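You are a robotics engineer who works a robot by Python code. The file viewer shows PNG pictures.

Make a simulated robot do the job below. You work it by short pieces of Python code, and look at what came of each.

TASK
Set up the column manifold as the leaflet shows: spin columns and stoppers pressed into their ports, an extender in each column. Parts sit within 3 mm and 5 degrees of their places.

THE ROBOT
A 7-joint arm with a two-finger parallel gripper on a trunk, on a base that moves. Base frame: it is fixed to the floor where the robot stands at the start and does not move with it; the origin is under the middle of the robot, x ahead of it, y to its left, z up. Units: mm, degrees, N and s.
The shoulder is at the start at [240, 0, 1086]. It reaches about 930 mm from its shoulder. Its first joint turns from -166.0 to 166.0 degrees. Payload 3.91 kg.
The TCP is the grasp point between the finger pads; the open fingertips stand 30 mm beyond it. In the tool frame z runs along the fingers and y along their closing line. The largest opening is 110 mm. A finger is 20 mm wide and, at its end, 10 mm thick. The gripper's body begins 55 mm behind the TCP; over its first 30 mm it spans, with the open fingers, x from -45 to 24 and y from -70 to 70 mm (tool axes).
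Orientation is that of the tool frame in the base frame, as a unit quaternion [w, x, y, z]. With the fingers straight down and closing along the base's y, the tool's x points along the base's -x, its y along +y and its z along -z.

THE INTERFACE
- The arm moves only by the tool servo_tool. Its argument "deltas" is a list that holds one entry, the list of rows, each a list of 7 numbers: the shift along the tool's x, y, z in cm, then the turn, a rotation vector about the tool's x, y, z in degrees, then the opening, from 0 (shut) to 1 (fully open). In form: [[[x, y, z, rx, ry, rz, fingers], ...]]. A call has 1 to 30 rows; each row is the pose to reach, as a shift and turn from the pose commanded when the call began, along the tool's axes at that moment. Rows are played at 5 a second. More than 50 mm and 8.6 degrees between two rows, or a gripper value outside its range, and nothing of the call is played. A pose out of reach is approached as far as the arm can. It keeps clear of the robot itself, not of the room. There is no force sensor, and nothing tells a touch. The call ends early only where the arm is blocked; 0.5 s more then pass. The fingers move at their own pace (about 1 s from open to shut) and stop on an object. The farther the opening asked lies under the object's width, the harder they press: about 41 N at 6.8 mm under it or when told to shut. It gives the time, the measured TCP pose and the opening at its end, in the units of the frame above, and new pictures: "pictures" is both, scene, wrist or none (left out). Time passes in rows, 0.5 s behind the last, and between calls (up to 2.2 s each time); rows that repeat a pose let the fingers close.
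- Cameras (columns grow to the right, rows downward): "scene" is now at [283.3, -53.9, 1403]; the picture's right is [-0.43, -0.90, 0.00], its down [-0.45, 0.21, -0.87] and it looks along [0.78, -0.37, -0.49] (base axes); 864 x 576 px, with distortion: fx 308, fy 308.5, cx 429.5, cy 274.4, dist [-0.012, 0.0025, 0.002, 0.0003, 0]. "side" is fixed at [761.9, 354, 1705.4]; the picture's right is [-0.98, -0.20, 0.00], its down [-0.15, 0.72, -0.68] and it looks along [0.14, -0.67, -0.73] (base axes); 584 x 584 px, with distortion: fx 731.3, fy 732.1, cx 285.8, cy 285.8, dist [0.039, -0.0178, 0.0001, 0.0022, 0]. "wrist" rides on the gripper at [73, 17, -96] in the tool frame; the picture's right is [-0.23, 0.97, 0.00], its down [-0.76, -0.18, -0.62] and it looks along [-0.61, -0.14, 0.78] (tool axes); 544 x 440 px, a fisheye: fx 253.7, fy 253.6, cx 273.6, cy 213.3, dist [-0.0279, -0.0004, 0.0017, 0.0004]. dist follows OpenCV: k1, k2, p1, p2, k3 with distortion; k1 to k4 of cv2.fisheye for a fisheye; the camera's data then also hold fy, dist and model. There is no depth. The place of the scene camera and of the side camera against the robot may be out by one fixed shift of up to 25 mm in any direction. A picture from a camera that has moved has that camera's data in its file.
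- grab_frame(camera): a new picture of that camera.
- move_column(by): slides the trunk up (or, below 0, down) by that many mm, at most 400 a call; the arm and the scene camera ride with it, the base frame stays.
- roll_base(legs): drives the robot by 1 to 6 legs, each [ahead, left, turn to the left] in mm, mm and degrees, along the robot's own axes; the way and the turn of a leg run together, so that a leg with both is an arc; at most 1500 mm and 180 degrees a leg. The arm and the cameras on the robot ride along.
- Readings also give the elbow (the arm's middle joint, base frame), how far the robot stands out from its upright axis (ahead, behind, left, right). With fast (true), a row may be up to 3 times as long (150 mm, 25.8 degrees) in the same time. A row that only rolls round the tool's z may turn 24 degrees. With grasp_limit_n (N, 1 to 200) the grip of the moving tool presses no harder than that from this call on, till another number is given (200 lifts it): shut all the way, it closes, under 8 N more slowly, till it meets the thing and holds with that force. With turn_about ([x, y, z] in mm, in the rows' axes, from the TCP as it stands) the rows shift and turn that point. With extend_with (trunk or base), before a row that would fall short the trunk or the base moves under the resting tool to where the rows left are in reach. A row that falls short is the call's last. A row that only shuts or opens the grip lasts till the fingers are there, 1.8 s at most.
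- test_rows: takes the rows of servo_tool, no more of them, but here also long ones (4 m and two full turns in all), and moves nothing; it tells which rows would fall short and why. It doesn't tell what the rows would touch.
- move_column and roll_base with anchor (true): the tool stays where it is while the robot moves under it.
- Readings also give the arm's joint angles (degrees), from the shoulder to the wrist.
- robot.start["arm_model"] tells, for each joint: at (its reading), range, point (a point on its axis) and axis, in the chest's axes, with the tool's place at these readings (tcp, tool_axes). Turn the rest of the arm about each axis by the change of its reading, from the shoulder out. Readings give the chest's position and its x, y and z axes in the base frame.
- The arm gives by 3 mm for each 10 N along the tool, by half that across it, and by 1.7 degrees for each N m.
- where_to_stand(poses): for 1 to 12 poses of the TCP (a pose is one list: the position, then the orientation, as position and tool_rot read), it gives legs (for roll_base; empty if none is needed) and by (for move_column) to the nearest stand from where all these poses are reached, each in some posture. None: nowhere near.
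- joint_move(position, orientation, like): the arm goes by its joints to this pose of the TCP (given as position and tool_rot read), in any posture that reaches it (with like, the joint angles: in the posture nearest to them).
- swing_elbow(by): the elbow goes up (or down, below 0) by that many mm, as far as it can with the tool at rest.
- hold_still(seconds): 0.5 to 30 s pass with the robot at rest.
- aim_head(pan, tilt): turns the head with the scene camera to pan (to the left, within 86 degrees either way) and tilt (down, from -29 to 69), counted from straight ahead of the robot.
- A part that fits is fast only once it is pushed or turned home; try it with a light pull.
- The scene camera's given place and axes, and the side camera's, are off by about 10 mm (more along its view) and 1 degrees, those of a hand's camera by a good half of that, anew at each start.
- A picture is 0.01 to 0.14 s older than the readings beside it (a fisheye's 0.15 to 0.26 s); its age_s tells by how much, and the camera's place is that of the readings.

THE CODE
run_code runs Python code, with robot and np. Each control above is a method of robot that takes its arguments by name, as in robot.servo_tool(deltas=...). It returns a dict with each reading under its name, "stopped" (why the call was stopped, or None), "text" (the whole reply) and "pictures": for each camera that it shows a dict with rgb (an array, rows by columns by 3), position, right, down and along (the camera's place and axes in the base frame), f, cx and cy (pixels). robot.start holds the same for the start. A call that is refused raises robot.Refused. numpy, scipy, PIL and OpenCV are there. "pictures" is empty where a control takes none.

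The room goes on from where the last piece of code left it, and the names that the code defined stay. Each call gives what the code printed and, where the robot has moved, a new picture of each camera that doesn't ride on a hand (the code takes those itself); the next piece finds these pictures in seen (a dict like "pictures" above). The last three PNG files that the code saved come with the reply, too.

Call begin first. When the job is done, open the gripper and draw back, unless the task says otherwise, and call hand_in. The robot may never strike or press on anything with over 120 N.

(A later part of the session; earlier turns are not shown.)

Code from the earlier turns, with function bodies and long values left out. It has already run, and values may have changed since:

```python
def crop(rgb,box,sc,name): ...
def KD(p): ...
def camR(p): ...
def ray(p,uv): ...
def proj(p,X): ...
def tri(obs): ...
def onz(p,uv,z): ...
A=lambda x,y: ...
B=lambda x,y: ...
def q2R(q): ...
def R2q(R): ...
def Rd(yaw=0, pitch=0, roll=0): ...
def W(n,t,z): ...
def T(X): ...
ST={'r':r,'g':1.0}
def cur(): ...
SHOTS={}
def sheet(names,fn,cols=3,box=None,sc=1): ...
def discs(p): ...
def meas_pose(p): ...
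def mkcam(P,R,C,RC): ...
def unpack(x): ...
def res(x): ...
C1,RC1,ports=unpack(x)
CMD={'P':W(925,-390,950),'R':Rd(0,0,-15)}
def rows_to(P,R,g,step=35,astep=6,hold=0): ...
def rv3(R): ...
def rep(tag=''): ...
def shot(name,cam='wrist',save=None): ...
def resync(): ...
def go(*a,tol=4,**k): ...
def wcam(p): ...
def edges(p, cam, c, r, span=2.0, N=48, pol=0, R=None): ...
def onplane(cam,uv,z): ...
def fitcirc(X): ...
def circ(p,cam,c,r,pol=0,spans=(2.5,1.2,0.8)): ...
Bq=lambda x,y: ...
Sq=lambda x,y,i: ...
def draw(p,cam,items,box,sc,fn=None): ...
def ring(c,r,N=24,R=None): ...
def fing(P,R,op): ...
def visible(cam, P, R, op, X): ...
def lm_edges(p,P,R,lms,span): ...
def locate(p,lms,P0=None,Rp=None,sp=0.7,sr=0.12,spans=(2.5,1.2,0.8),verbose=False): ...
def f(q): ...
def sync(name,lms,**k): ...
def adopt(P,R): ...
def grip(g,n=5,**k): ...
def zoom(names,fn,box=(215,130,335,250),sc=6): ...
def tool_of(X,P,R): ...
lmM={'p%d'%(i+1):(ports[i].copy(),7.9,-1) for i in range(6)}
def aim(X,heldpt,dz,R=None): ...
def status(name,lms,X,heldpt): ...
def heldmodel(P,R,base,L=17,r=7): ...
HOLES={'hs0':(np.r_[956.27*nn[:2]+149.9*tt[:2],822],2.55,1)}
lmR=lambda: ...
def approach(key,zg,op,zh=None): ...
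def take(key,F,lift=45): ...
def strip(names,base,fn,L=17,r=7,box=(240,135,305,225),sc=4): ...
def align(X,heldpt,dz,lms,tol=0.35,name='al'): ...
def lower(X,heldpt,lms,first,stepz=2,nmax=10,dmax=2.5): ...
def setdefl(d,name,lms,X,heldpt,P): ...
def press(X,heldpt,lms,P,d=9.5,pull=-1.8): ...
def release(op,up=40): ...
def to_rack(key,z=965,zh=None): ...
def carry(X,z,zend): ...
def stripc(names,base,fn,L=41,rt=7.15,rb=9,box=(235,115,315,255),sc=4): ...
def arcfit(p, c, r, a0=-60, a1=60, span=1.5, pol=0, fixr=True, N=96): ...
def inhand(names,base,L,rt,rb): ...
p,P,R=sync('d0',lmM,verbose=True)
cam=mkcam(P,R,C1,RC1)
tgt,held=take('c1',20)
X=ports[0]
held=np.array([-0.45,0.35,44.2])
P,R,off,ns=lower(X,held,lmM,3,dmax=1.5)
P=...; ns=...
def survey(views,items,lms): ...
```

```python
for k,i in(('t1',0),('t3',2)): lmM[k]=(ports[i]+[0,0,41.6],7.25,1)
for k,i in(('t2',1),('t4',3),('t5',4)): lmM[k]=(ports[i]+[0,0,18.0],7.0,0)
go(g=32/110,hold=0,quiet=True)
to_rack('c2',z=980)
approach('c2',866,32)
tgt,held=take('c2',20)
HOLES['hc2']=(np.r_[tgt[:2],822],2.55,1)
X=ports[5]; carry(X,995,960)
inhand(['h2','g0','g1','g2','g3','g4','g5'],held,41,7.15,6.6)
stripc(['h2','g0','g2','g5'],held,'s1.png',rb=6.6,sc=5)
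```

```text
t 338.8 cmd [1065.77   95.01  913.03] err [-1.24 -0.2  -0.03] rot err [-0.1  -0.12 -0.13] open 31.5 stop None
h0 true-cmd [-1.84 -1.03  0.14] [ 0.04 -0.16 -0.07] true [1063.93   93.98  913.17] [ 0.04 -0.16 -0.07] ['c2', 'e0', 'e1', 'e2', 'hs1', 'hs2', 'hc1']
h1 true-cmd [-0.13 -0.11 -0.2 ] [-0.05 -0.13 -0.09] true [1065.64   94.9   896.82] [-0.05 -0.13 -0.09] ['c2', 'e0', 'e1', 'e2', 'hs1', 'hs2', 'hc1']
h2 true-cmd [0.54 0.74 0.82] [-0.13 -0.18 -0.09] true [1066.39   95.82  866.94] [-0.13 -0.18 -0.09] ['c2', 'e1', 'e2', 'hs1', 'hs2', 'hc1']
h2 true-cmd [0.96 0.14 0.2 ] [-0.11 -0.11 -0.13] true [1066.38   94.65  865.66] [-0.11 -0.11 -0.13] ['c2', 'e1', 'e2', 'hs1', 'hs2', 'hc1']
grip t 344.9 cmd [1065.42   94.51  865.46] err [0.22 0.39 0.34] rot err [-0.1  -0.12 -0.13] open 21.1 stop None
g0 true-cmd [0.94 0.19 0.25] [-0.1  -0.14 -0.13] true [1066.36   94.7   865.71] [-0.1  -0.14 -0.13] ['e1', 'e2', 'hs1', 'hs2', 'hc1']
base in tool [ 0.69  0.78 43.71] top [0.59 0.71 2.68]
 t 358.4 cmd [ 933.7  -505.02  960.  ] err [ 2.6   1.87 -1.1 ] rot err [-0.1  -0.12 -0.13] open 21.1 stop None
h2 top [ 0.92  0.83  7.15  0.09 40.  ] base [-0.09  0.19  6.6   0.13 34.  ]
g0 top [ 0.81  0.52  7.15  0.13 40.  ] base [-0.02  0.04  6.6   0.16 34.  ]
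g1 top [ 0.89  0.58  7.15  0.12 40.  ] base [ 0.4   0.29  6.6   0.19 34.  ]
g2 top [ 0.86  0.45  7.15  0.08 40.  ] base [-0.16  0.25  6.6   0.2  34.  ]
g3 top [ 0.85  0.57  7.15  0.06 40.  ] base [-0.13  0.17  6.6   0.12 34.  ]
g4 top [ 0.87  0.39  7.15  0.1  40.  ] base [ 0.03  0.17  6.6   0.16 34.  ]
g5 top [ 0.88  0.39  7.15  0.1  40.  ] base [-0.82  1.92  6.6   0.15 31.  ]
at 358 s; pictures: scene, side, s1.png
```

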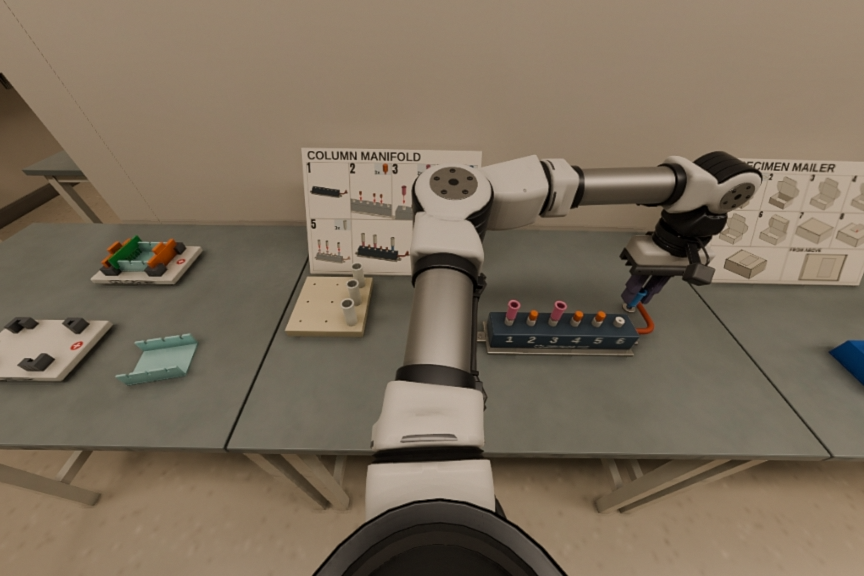

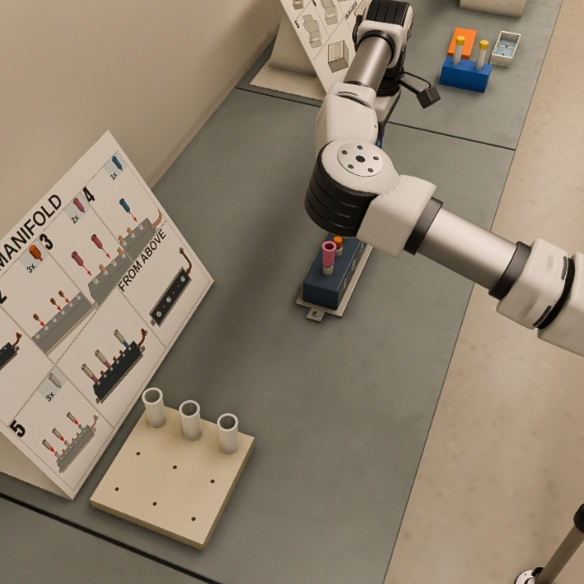

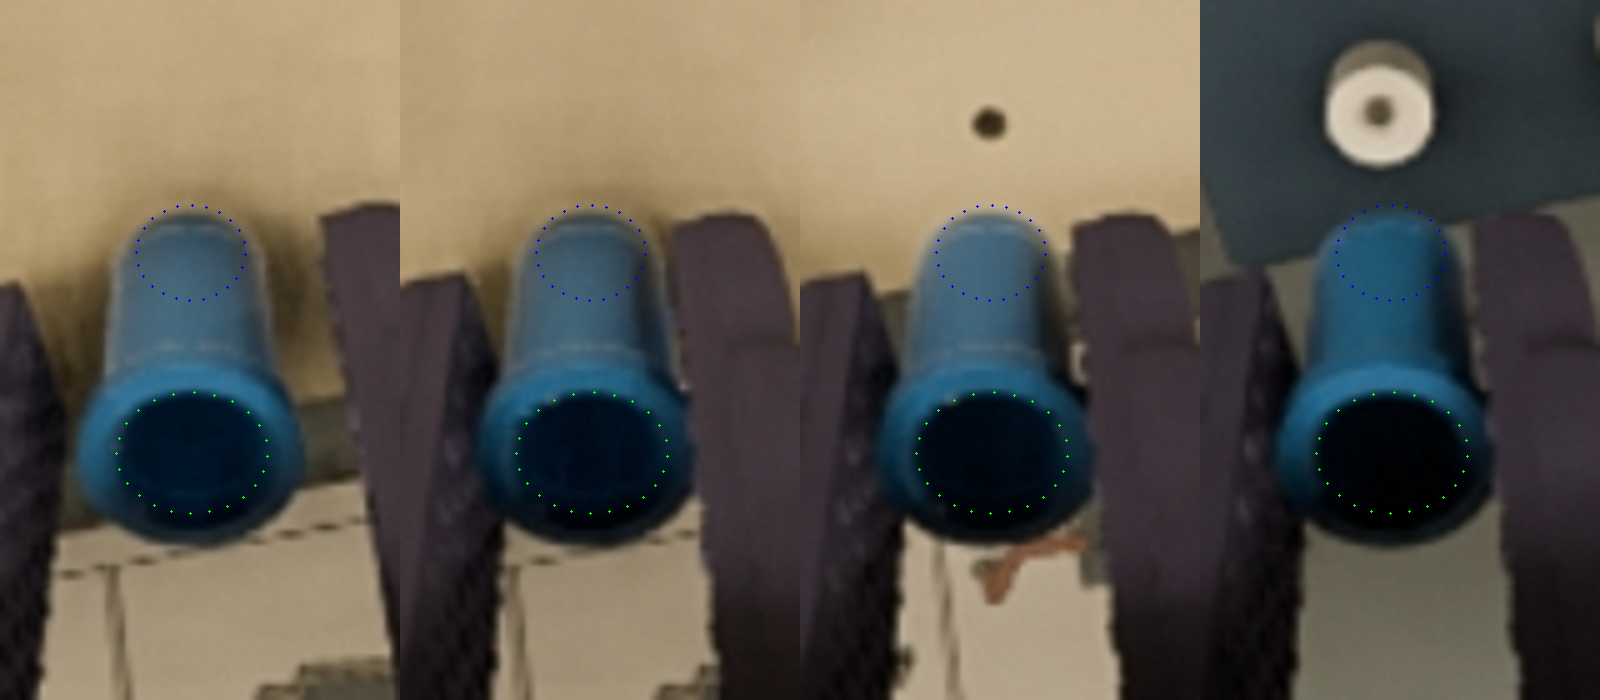

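```python
held=np.array([0.45,0.35,43.7])
P,R,off=align(X,held,15,lmM,tol=0.45)
P,R,off,ns=lower(X,held,lmM,3,dmax=1.5)
if off[2]<1.9:
    P,mv=press(X,held,lmM,P); ns+=['k1','k3']
stripc(['al']+ns[-5:],held,'s2.png',rb=6.6,sc=3.5)
```

```text
i0 true-cmd [ 1.26  0.73 -0.59] [-0.   -0.16 -0.09] true [ 934.96 -504.29  959.41] [-0.   -0.16 -0.09] ['p6', 't2', 't4', 't5', 't3']
al part-port [ 0.83  0.64 14.9 ] defl [ 0.69  0.63 -0.1 ] tilt [ 0.   -0.18 -0.11] 5
al part-port [-0.2  -0.53 14.95] defl [ 0.14 -0.12 -0.04] tilt [-0.03 -0.2  -0.06] 5
al part-port [-0.15 -0.5  15.06] defl [ 0.08 -0.39  0.06] tilt [-0.06 -0.19 -0.06] 5
al part-port [ 0.46  0.1  14.89] defl [ 0.59 -0.12 -0.1 ] tilt [-0.02 -0.2  -0.06] 5
al part-port [ 0.28 -0.01 14.85] defl [ 0.7  -0.18 -0.15] tilt [-0.02 -0.19 -0.08] 5
j0 part-port [ 0.3  -0.02 12.38] defl [ 0.73 -0.18  0.38] tilt [-0.02 -0.18 -0.09] 5
j1 part-port [ 0.46 -0.07  9.9 ] defl [ 0.91 -0.25 -0.1 ] tilt [ 0.   -0.14 -0.03] 5
j2 part-port [-0.56 -0.1   7.48] defl [-0.14 -0.26 -0.52] tilt [-0.02 -0.18 -0.08] 5
j3 part-port [ 0.01 -0.05  6.25] defl [ 0.44 -0.2   0.25] tilt [-0.04 -0.18 -0.08] 5
j4 part-port [ 0.25 -0.02  4.05] defl [ 0.64 -0.16  0.06] tilt [-0.05 -0.23 -0.01] 5
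j5 part-port [ 0.21 -0.1   1.72] defl [ 0.59 -0.25 -0.27] tilt [-0.03 -0.23 -0.03] 5
j6 part-port [ 0.23 -0.04  0.91] defl [ 0.67 -0.17  0.91] tilt [-0.06 -0.16 -0.01] 5
j7 part-port [0.17 0.03 0.91] defl [ 0.52 -0.06  2.91] tilt [-0.12 -0.29 -0.05] 5
grip t 373.0 cmd [ 933.59 -505.19  912.27] err [-0.15  1.02  3.53] rot err [-0.21 -0.25 -0.13] open 20.4 stop None
k0 part-port [0.31 0.05 0.97] defl [0.54 0.05 6.23] tilt [-0.24 -0.44  0.02] 5
k1 part-port [0.28 0.02 1.02] defl [0.48 0.05 9.55] tilt [-0.28 -0.46 -0.  ] 5
k2 part-port [ 0.18 -0.01  1.23] defl [ 0.49 -0.03  0.52] tilt [-0.2  -0.34 -0.06] 5
k3 part-port [ 0.22 -0.01  1.21] defl [ 0.58 -0.08 -1.82] tilt [-0.14 -0.26 -0.03] 5
moved under pull -0.022500357555145456
k4 part-port [0.32 0.05 1.06] defl [0.53 0.03 7.92] tilt [-0.21 -0.45 -0.01] 5
k5 part-port [ 0.23 -0.01  1.19] defl [ 0.54 -0.06  0.63] tilt [-0.17 -0.32 -0.06] 5
at 383 s; pictures: scene, side, s2.png
```

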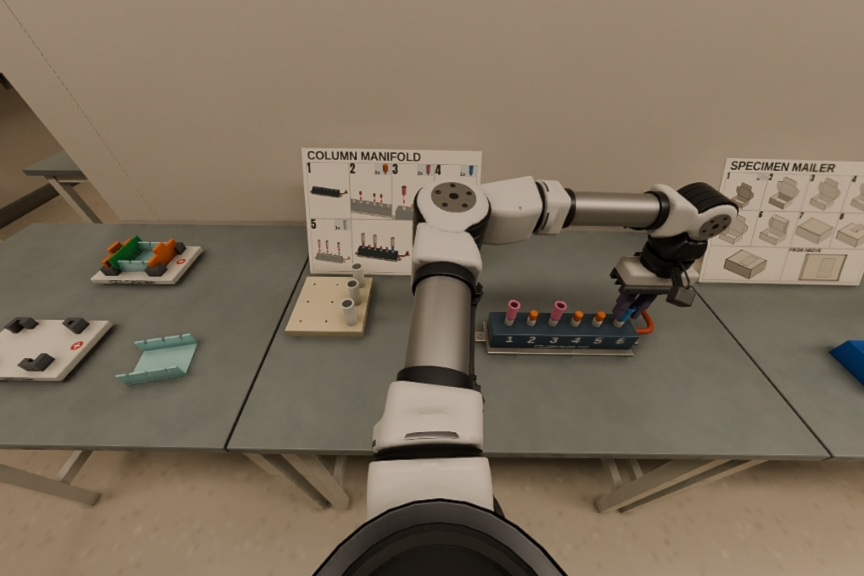

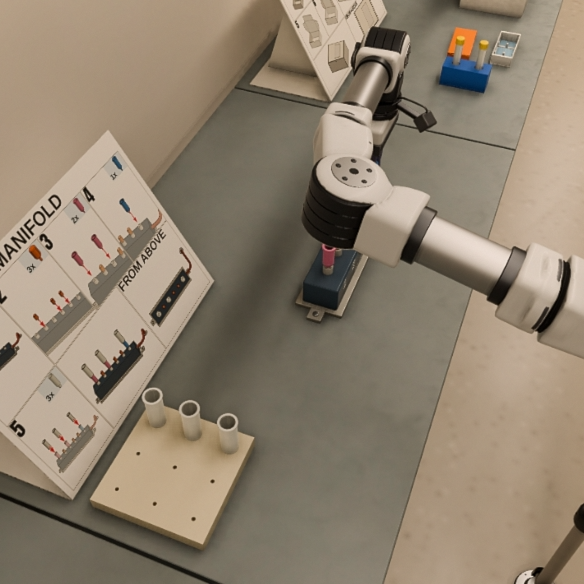

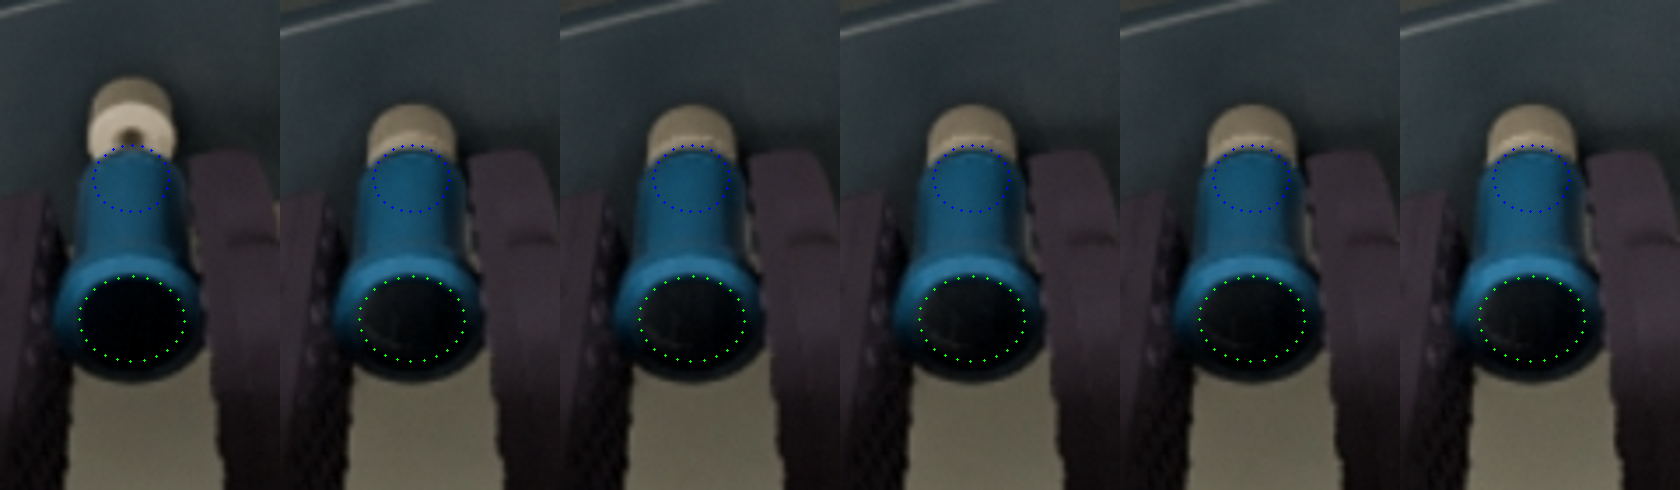

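```python
release(31,up=55)
del lmM['p6']; lmM['t6']=(ports[5]+[0,0,41.6],7.25,1)
o=survey([(934,-505,975,0,0,0),(934,-410,980,0,0,0),(985,-450,975,0,0,0),(985,-340,975,0,0,0),(920,-330,985,0,0,0)],{k:v for k,v in lmM.items()},lmM)
sheet(['v0','v1','v2','v3'],'a.png',2,(60,20,500,240),2)
go(g=38/110,hold=0,quiet=True)
to_rack('e0',z=985)
approach('e0',885,38)
tgt,held=take('e0',20,lift=55)
p=SHOTS['g2']; P,R,E=locate(p,lmR()); print(circ(p,mkcam(P,R,C1,RC1),np.r_[tgt[:2],822],7.3,pol=1,spans=(2,1,.8)))
stripc(['h2','g0','g1','g2'],held,'s1.png',L=60,rt=10.2,rb=12,box=(225,95,325,265),sc=4)
```

```text
grip t 383.8 cmd [ 933.59 -505.19  914.83] err [ 0.73  0.06 -0.43] rot err [-0.21 -0.25 -0.13] open 30.5 stop None
t2 [-0.09 -0.03 17.94] [0.1, 0.1, 0.2, 0.4, 0.1]
t4 [-0.13 -0.13 17.91] [0.1, 0.2, 0.6, 0.2, 0.1]
t5 [-0.2   0.39 18.32] [0.3, 0.2, 0.6, 0.2, 0.0]
t3 [-0.01 -0.01 41.68] [0.0, 0.0, 0.0, 0.1]
t1 [ 0.   -0.13 41.81] [0.0, 0.0, 0.1, 0.1]
t6 [ 0.14 -0.25 41.41] [0.2, 0.1, 0.2, 0.2, 0.1]
 t 398.3 cmd [956.4   39.99 932.12] err [-1.48  1.06 -0.22] rot err [-0.21 -0.25 -0.13] open 37.1 stop None
h0 true-cmd [-0.43  0.98  0.15] [-0.11 -0.24 -0.05] true [955.97  40.98 932.27] [-0.11 -0.24 -0.05] ['e0', 'e1', 'hs0', 'hs1', 'hs2', 'hc0']
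h1 true-cmd [ 0.73 -0.66  0.35] [-0.12 -0.22 -0.06] true [957.13  39.33 916.48] [-0.12 -0.22 -0.06] ['e0', 'e1', 'hs0', 'hs1', 'hs2', 'hc0']
h2 true-cmd [ 0.42 -1.12  0.58] [-0.13 -0.25 -0.08] true [956.39  39.27 885.37] [-0.13 -0.25 -0.08] ['e0', 'hs0', 'hs1', 'hc0']
h2 true-cmd [ 0.48 -0.6  -0.08] [-0.09 -0.32 -0.02] true [956.45  40.29 884.45] [-0.09 -0.32 -0.02] ['e0', 'hs0', 'hs1', 'hc0']
grip t 404.4 cmd [955.98  40.89 884.53] err [-0.35 -0.93 -0.43] rot err [-0.09 -0.24 -0.13] open 25.8 stop None
g0 true-cmd [ 0.39 -0.75  0.14] [-0.08 -0.29 -0.05] true [956.37  40.15 884.67] [-0.08 -0.29 -0.05] ['hs0', 'hs1', 'hc0', 'hc1']
base in tool [ 0.28  0.33 62.67] top [-0.02  0.25  2.55]
(array([ 948.57, -129.74,  822.  ]), np.float64(7.323727433320653), np.float64(0.06115430318875381), 48)
at 408 s; pictures: scene, side, a.png, s1.png
```

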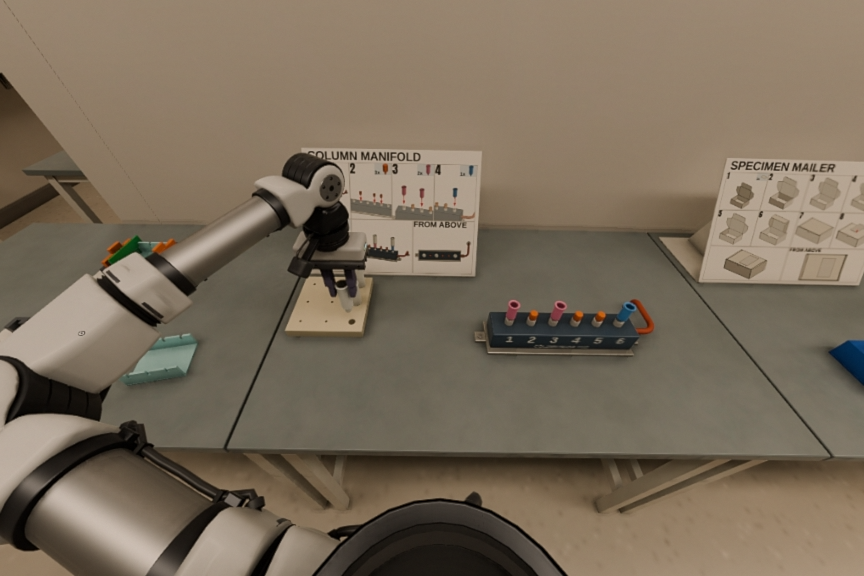

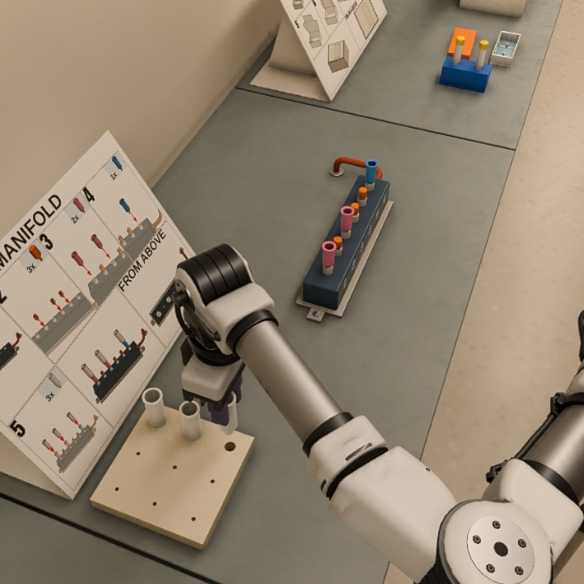

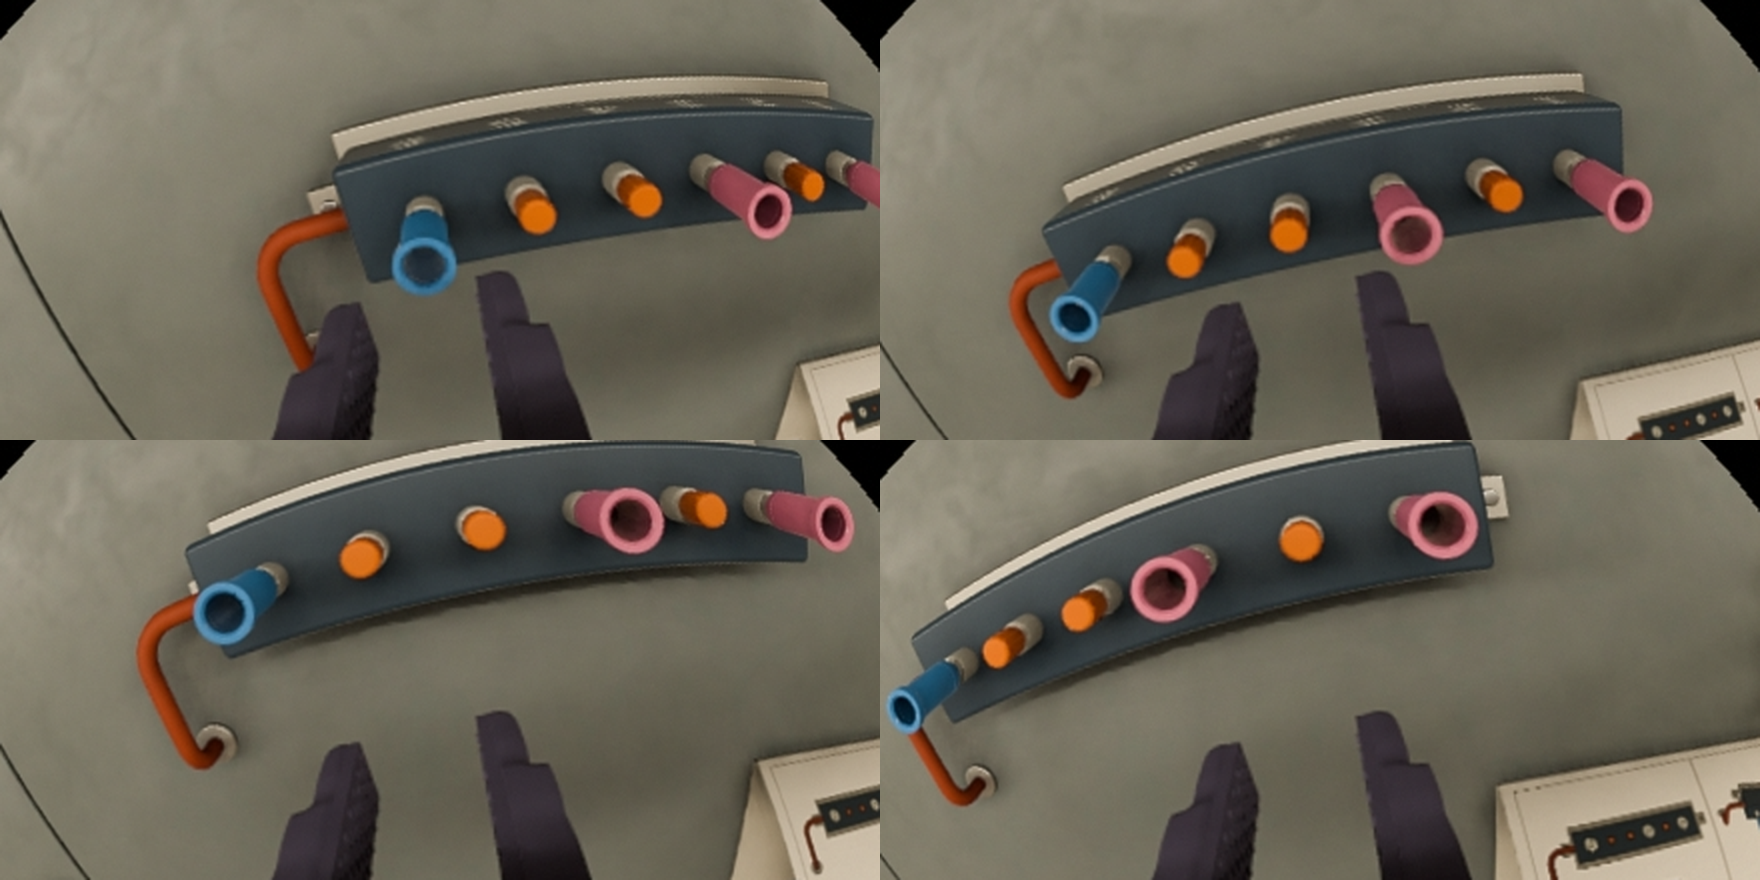

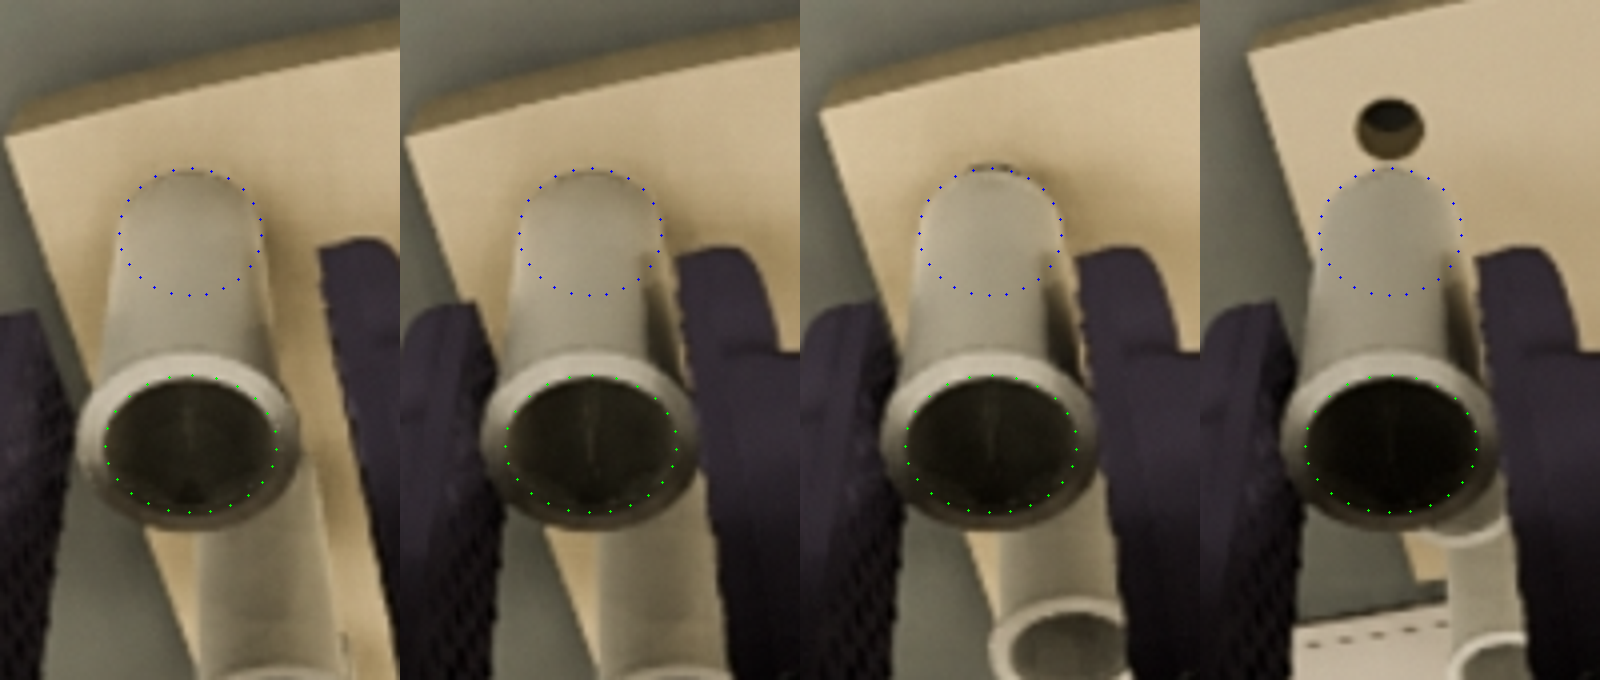

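```python
HOLES['he0']=(np.r_[tgt[:2],822],7.3,1)
X=ports[5]+[0,0,41.6]; carry(X,1035,1020)
inhand(['h2','g0','g1','g2','g3','g4','g5'],held,60,10.2,12)
P,R,off=align(X,held,26,lmM,tol=0.45)
stripc(['g2','g4','g5','al'],held,'s1.png',L=60,rt=10.2,rb=12,box=(225,95,325,265),sc=4)
p=shot('sc','scene'); crop(p['rgb'],(590,250,690,350),8,'b.png')
```

```text
t 416.8 cmd [ 933.7  -505.02 1020.  ] err [ 1.58 -0.35  1.  ] rot err [-0.21 -0.25 -0.13] open 25.9 stop None
h2 top [-0.    0.07 10.2   0.09 40.  ] base [ 0.06  0.02 12.    0.1  33.  ]
g0 top [ 0.1   0.41 10.2   0.09 40.  ] base [ 0.08  0.29 12.    0.09 32.  ]
g1 top [ 0.11  0.41 10.2   0.09 40.  ] base [-0.13  0.26 12.    0.11 33.  ]
g2 top [ 0.11  0.43 10.2   0.1  40.  ] base [ 0.08  0.36 12.    0.12 32.  ]
g3 top [ 0.11  0.42 10.2   0.   40.  ] base [ 0.19  0.35 12.    0.11 34.  ]
g4 top [ 0.08  0.42 10.2   0.1  40.  ] base [ 0.12  0.31 12.    0.1  34.  ]
g5 top [ 0.09  0.43 10.2   0.09 40.  ] base [ 0.23  0.31 12.    0.12 34.  ]
i0 true-cmd [ 1.41 -0.76  0.45] [-0.21 -0.26 -0.03] true [ 935.11 -505.78 1020.45] [-0.21 -0.26 -0.03] ['t2', 't4', 't5', 't3', 't1', 't6']
al part-port [-0.5  -0.64 26.52] defl [-0.87 -0.38  0.52] tilt [-0.24 -0.34 -0.11] 6
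al part-port [-0.39  0.39 26.19] defl [-0.99  0.2   0.19] tilt [-0.18 -0.27 -0.1 ] 6
al part-port [-0.4   0.36 26.29] defl [-1.25  0.41  0.29] tilt [-0.19 -0.29 -0.09] 6
al part-port [ 0.62 -0.66 25.1 ] defl [-0.47 -0.42 -0.9 ] tilt [-0.16 -0.29 -0.08] 6
al part-port [ 0.61  0.37 26.32] defl [-0.1   0.24  0.32] tilt [-0.18 -0.28 -0.07] 6
at 422 s; pictures: scene, side, s1.png, b.png
```

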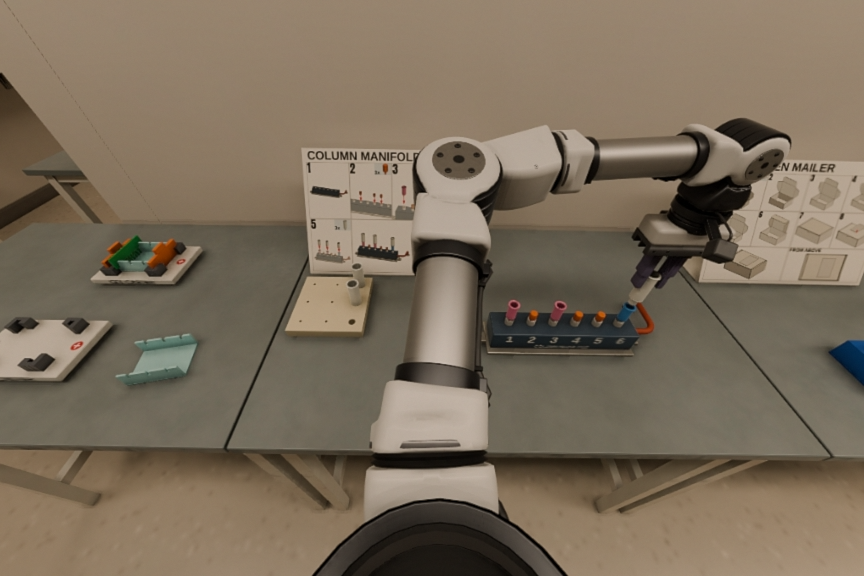

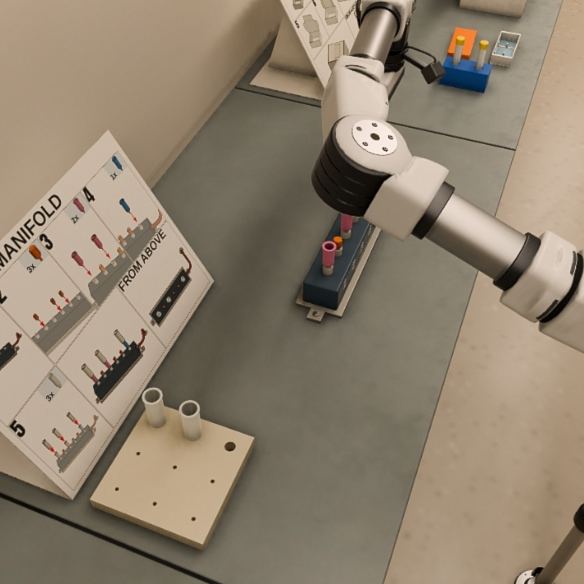

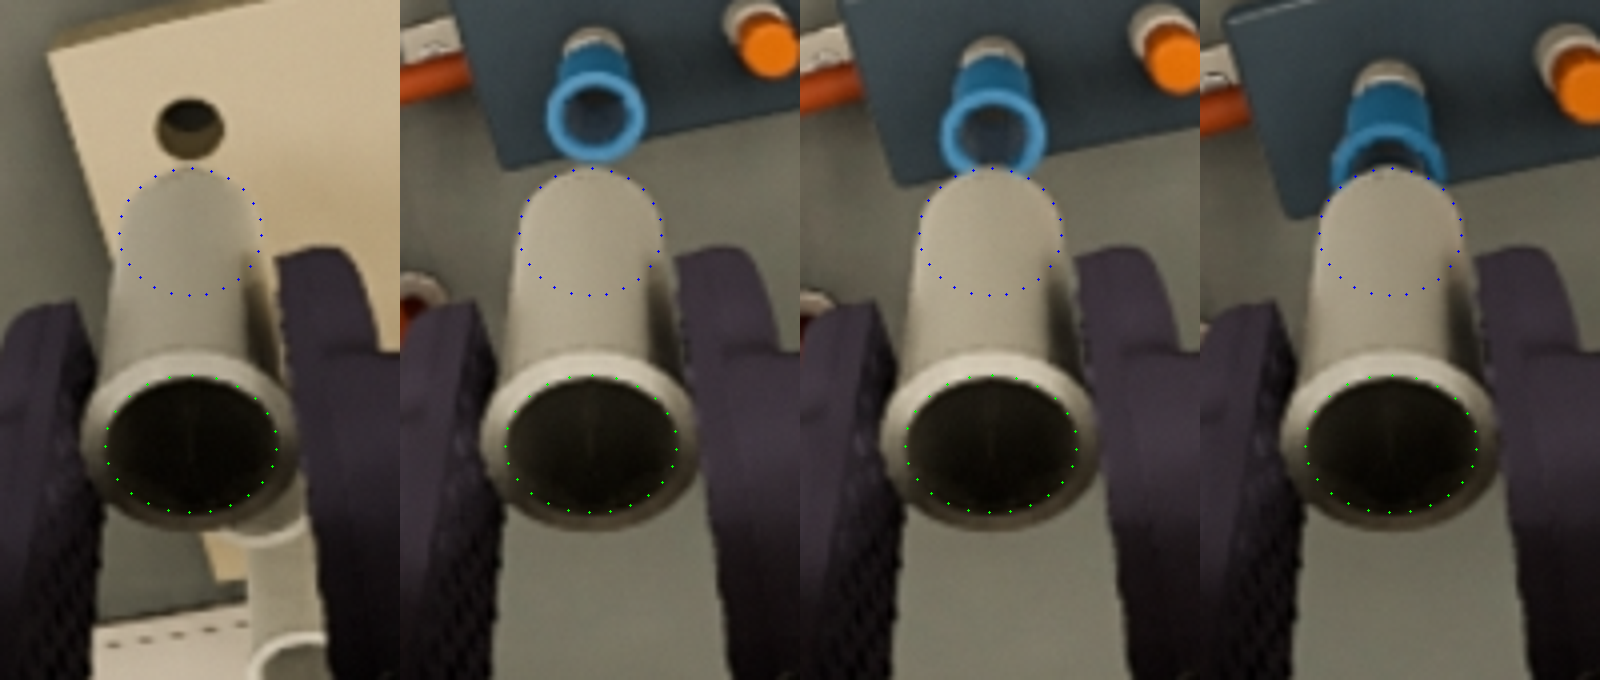

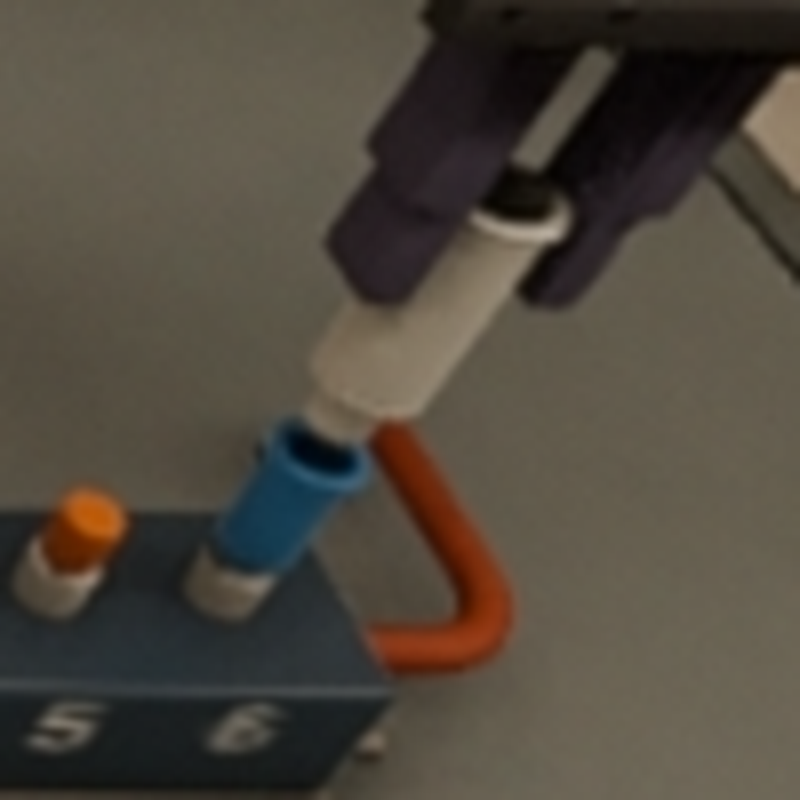

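```python
_vis=visible
ST['cyl']=None
def visible(cam,P,R,op,X):
    ok=_vis(cam,P,R,op,X)
    if ST['cyl'] is not None:
        o=(np.array(cam['position'])-P)@R; d=(X-P)@R-o; h=ST['cyl']
        for z in np.linspace(2,h[2]+16,30):
            s_=(z-o[2])/d[:,2]; q=o+d*s_[:,None]
            ok&=~((s_<1)&(np.hypot(q[:,0]-h[0],q[:,1]-h[1])<(13.2 if z<h[2]+1 else 8)))
    return ok
ST['cyl']=held
lmM['o6']=(X.copy(),10.9,0)
go(CMD['P']+[0,0,-6],step=2,hold=3,quiet=True); P,R,off=status('al',lmM,X,held)
P,R,off,ns=lower(X,held,lmM,2,nmax=12,dmax=1.5)
stripc(['al']+ns[-4:],held,'s2.png',L=60,rt=10.2,rb=12,box=(225,95,325,265),sc=3.5)
p=shot('sc','scene'); crop(p['rgb'],(590,250,690,350),8,'b.png')
```

```text
al part-port [ 0.89  0.44 19.58] defl [ 0.18  0.27 -0.42] tilt [-0.15 -0.28 -0.08] 7
j0 part-port [ 0.71  0.36 17.77] defl [-0.02  0.22 -0.23] tilt [-0.18 -0.3  -0.1 ] 7
j1 part-port [ 0.13  0.31 16.28] defl [-0.61  0.16  0.28] tilt [-0.16 -0.31 -0.1 ] 6
j2 part-port [ 0.17  0.32 13.77] defl [-0.54  0.12 -0.23] tilt [-0.12 -0.29 -0.08] 6
j3 part-port [ 0.2   0.38 11.61] defl [-0.56  0.19 -0.39] tilt [-0.13 -0.33 -0.09] 6
j4 part-port [0.08 0.45 9.8 ] defl [-0.62  0.24 -0.2 ] tilt [-0.11 -0.28 -0.11] 6
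j5 part-port [0.01 0.35 7.64] defl [-0.67  0.23 -0.36] tilt [-0.2  -0.25 -0.1 ] 5
j6 part-port [0.18 0.34 5.32] defl [-0.55  0.17 -0.68] tilt [-0.15 -0.3  -0.05] 5
j7 part-port [0.2  0.21 4.08] defl [-0.52  0.05  0.08] tilt [-0.16 -0.29 -0.05] 5
j8 part-port [0.16 0.24 2.26] defl [-0.56  0.12  0.26] tilt [-0.19 -0.29 -0.04] 5
j9 part-port [0.13 0.28 2.15] defl [-0.67  0.12  2.15] tilt [-0.16 -0.37 -0.03] 5
at 434 s; pictures: scene, side, s2.png, b.png
```

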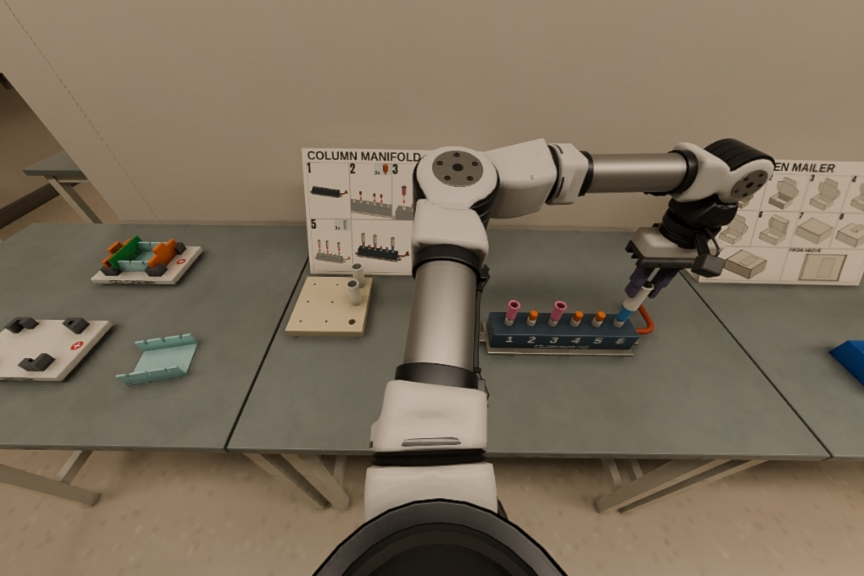

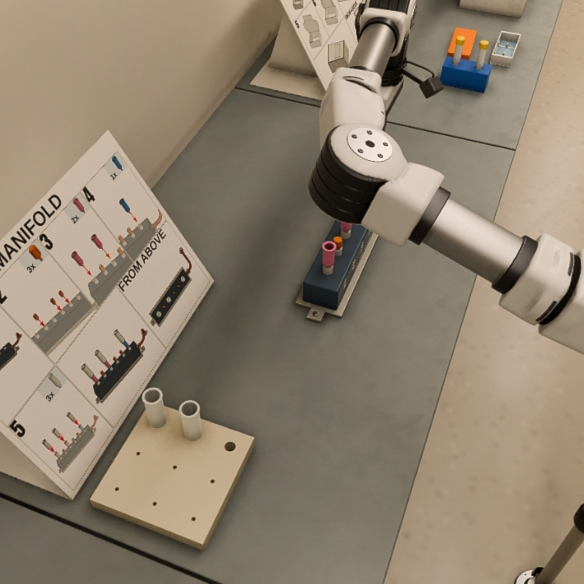

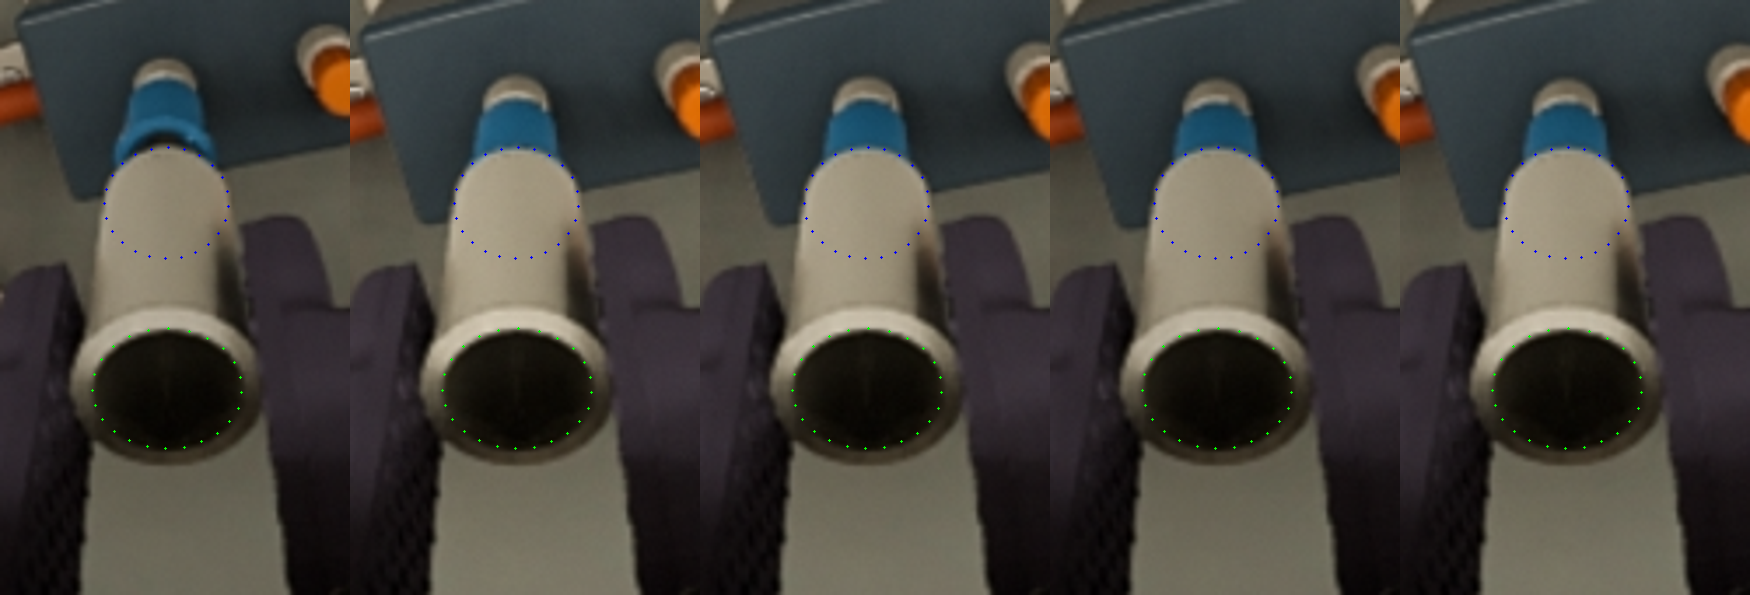

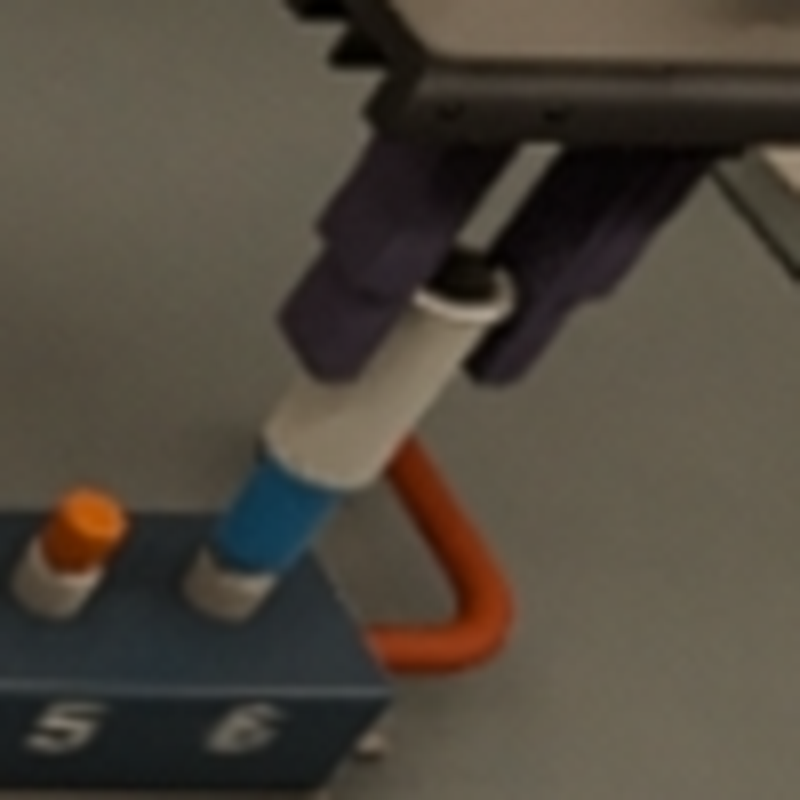

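```python
P,mv=press(X,held,lmM,P)
inhand(['j9','k0','k1','k2','k3','k5'],held,60,10.2,12)
stripc(['k0','k1','k3','k5'],held,'s2.png',L=60,rt=10.2,rb=12,box=(225,95,325,265),sc=3.5)
```

```text
grip t 434.5 cmd [ 934.38 -505.01  974.84] err [-1.01  0.63  2.26] rot err [-0.08 -0.35 -0.13] open 25.3 stop None
k0 part-port [0.06 0.21 2.42] defl [-0.83  0.14  6.44] tilt [-0.24 -0.45 -0.02] 5
k1 part-port [0.04 0.25 2.31] defl [-1.08  0.2   9.39] tilt [-0.26 -0.65 -0.01] 5
k2 part-port [0.11 0.31 2.43] defl [-0.67  0.17  0.42] tilt [-0.18 -0.35 -0.05] 5
k3 part-port [0.15 0.31 3.91] defl [-0.66  0.17 -0.32] tilt [-0.18 -0.38 -0.04] 5
moved under pull 1.477789484131904
k4 part-port [0.13 0.32 2.16] defl [-0.87  0.19  6.32] tilt [-0.18 -0.54 -0.02] 5
k5 part-port [0.17 0.24 2.16] defl [-0.6   0.06  0.5 ] tilt [-0.15 -0.34 -0.01] 5
j9 top [ 0.1   0.41 10.2   0.01 40.  ] base [ 0.09  0.31 12.    0.1  34.  ]
k0 top [ 0.1   0.42 10.2   0.   40.  ] base [ 0.14  0.26 12.    0.09 34.  ]
k1 top [ 0.09  0.4  10.2   0.09 40.  ] base [ 0.17  0.3  12.    0.1  34.  ]
k2 top [ 0.08  0.42 10.2   0.1  40.  ] base [ 0.18  0.26 12.    0.11 34.  ]
k3 top [ 0.1   0.39 10.2   0.1  40.  ] base [ 0.2   0.31 12.    0.1  34.  ]
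k5 top [ 0.08  0.39 10.2   0.1  40.  ] base [ 0.2  0.3 12.   0.1 34. ]
at 444 s; pictures: scene, side, s2.png
```

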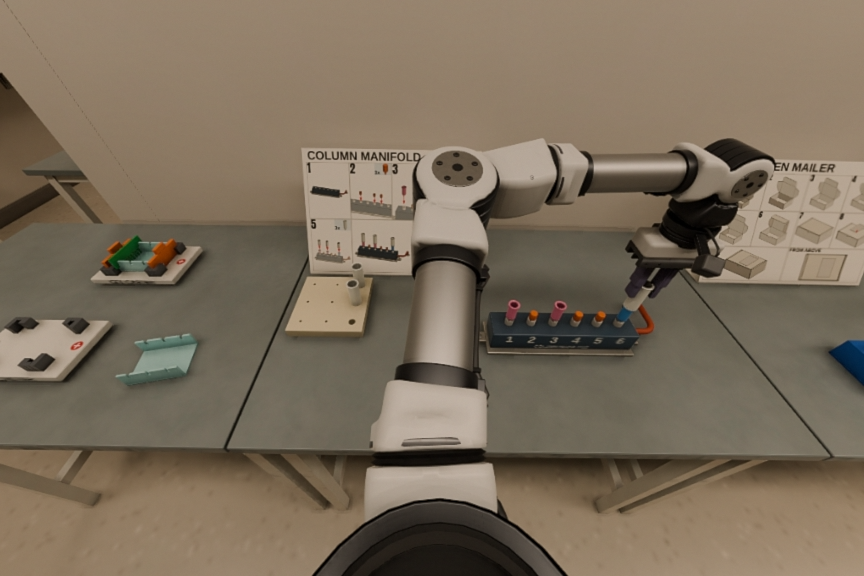

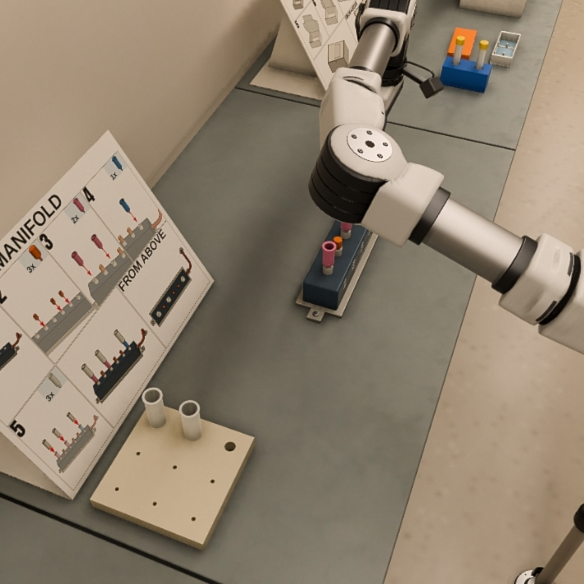

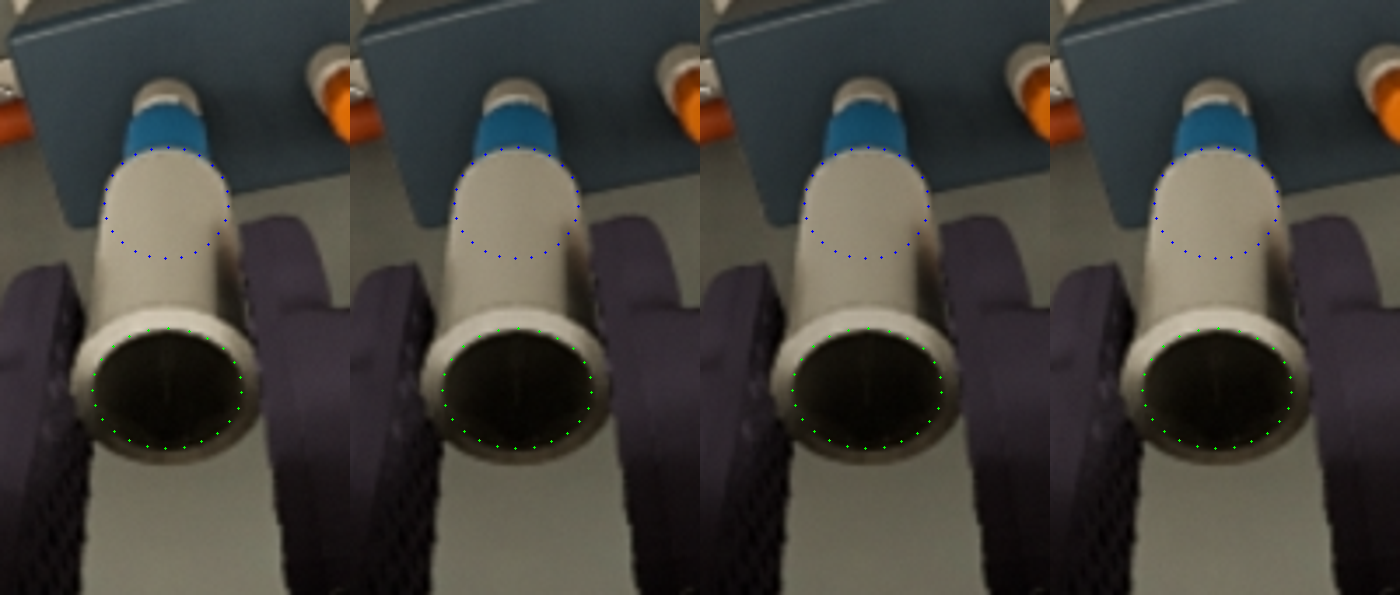

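```python
P,R,off=status('k5',lmM,X,held)
e=T(P-CMD['P']); go(CMD['P']+W(e[0],e[1],0),hold=3,quiet=True); P,R,off=status('k5',lmM,X,held)
for d in(6,10,14):
    P,R,o1=setdefl(d,'k1',lmM,X,held,P)
go(hold=5,quiet=True,tol=20)
P,R,o2=setdefl(0.3,'k2',lmM,X,held,P)
P,R,o3=setdefl(-1.0,'k3',lmM,X,held,P)
P,R,o3=setdefl(-1.5,'k3',lmM,X,held,P)
go(CMD['P']+[0,0,-4],step=1.5,hold=3,quiet=True,tol=20); P,R,off=status('k4',lmM,X,held)
inhand(['k1','k4'],held,60,10.2,12)
p=shot('sc','scene'); crop(p['rgb'],(605,270,665,335),12,'b.png')
crop(SHOTS['leaf1']['rgb'][::-1,::-1],(60,290,300,430),6,'a.png')
```

```text
k5 part-port [0.16 0.24 2.18] defl [-0.62  0.07  0.53] tilt [-0.15 -0.35 -0.02] 5
k5 part-port [0.13 0.29 2.12] defl [-0.01  0.04  0.47] tilt [-0.15 -0.34 -0.03] 5
k1 part-port [-0.26  0.28  2.26] defl [-0.7   0.17  6.14] tilt [-0.27 -0.61 -0.05] 5
k1 part-port [-0.32  0.24  2.32] defl [-0.83  0.13 10.06] tilt [-0.27 -0.66 -0.06] 5
k1 part-port [-0.28  0.19  2.25] defl [-0.94  0.09 13.93] tilt [-0.29 -0.81 -0.05] 5
k2 part-port [-0.12  0.21  2.27] defl [-0.26  0.03  0.32] tilt [-0.21 -0.33 -0.07] 5
k3 part-port [-0.37  0.36  3.18] defl [-0.59  0.08 -0.09] tilt [-0.12 -0.4  -0.07] 5
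k3 part-port [-0.29  0.25  4.76] defl [-0.47  0.07  0.08] tilt [-0.21 -0.37 -0.07] 5
k4 part-port [-0.3   0.26  2.3 ] defl [-0.55  0.07  1.62] tilt [-0.2  -0.43 -0.07] 5
k1 top [ 0.06  0.39 10.2   0.09 40.  ] base [ 0.2   0.31 12.    0.1  34.  ]
k4 top [ 0.07  0.37 10.2   0.1  40.  ] base [ 0.21  0.33 12.    0.11 34.  ]
at 456 s; pictures: scene, side, b.png, a.png
```

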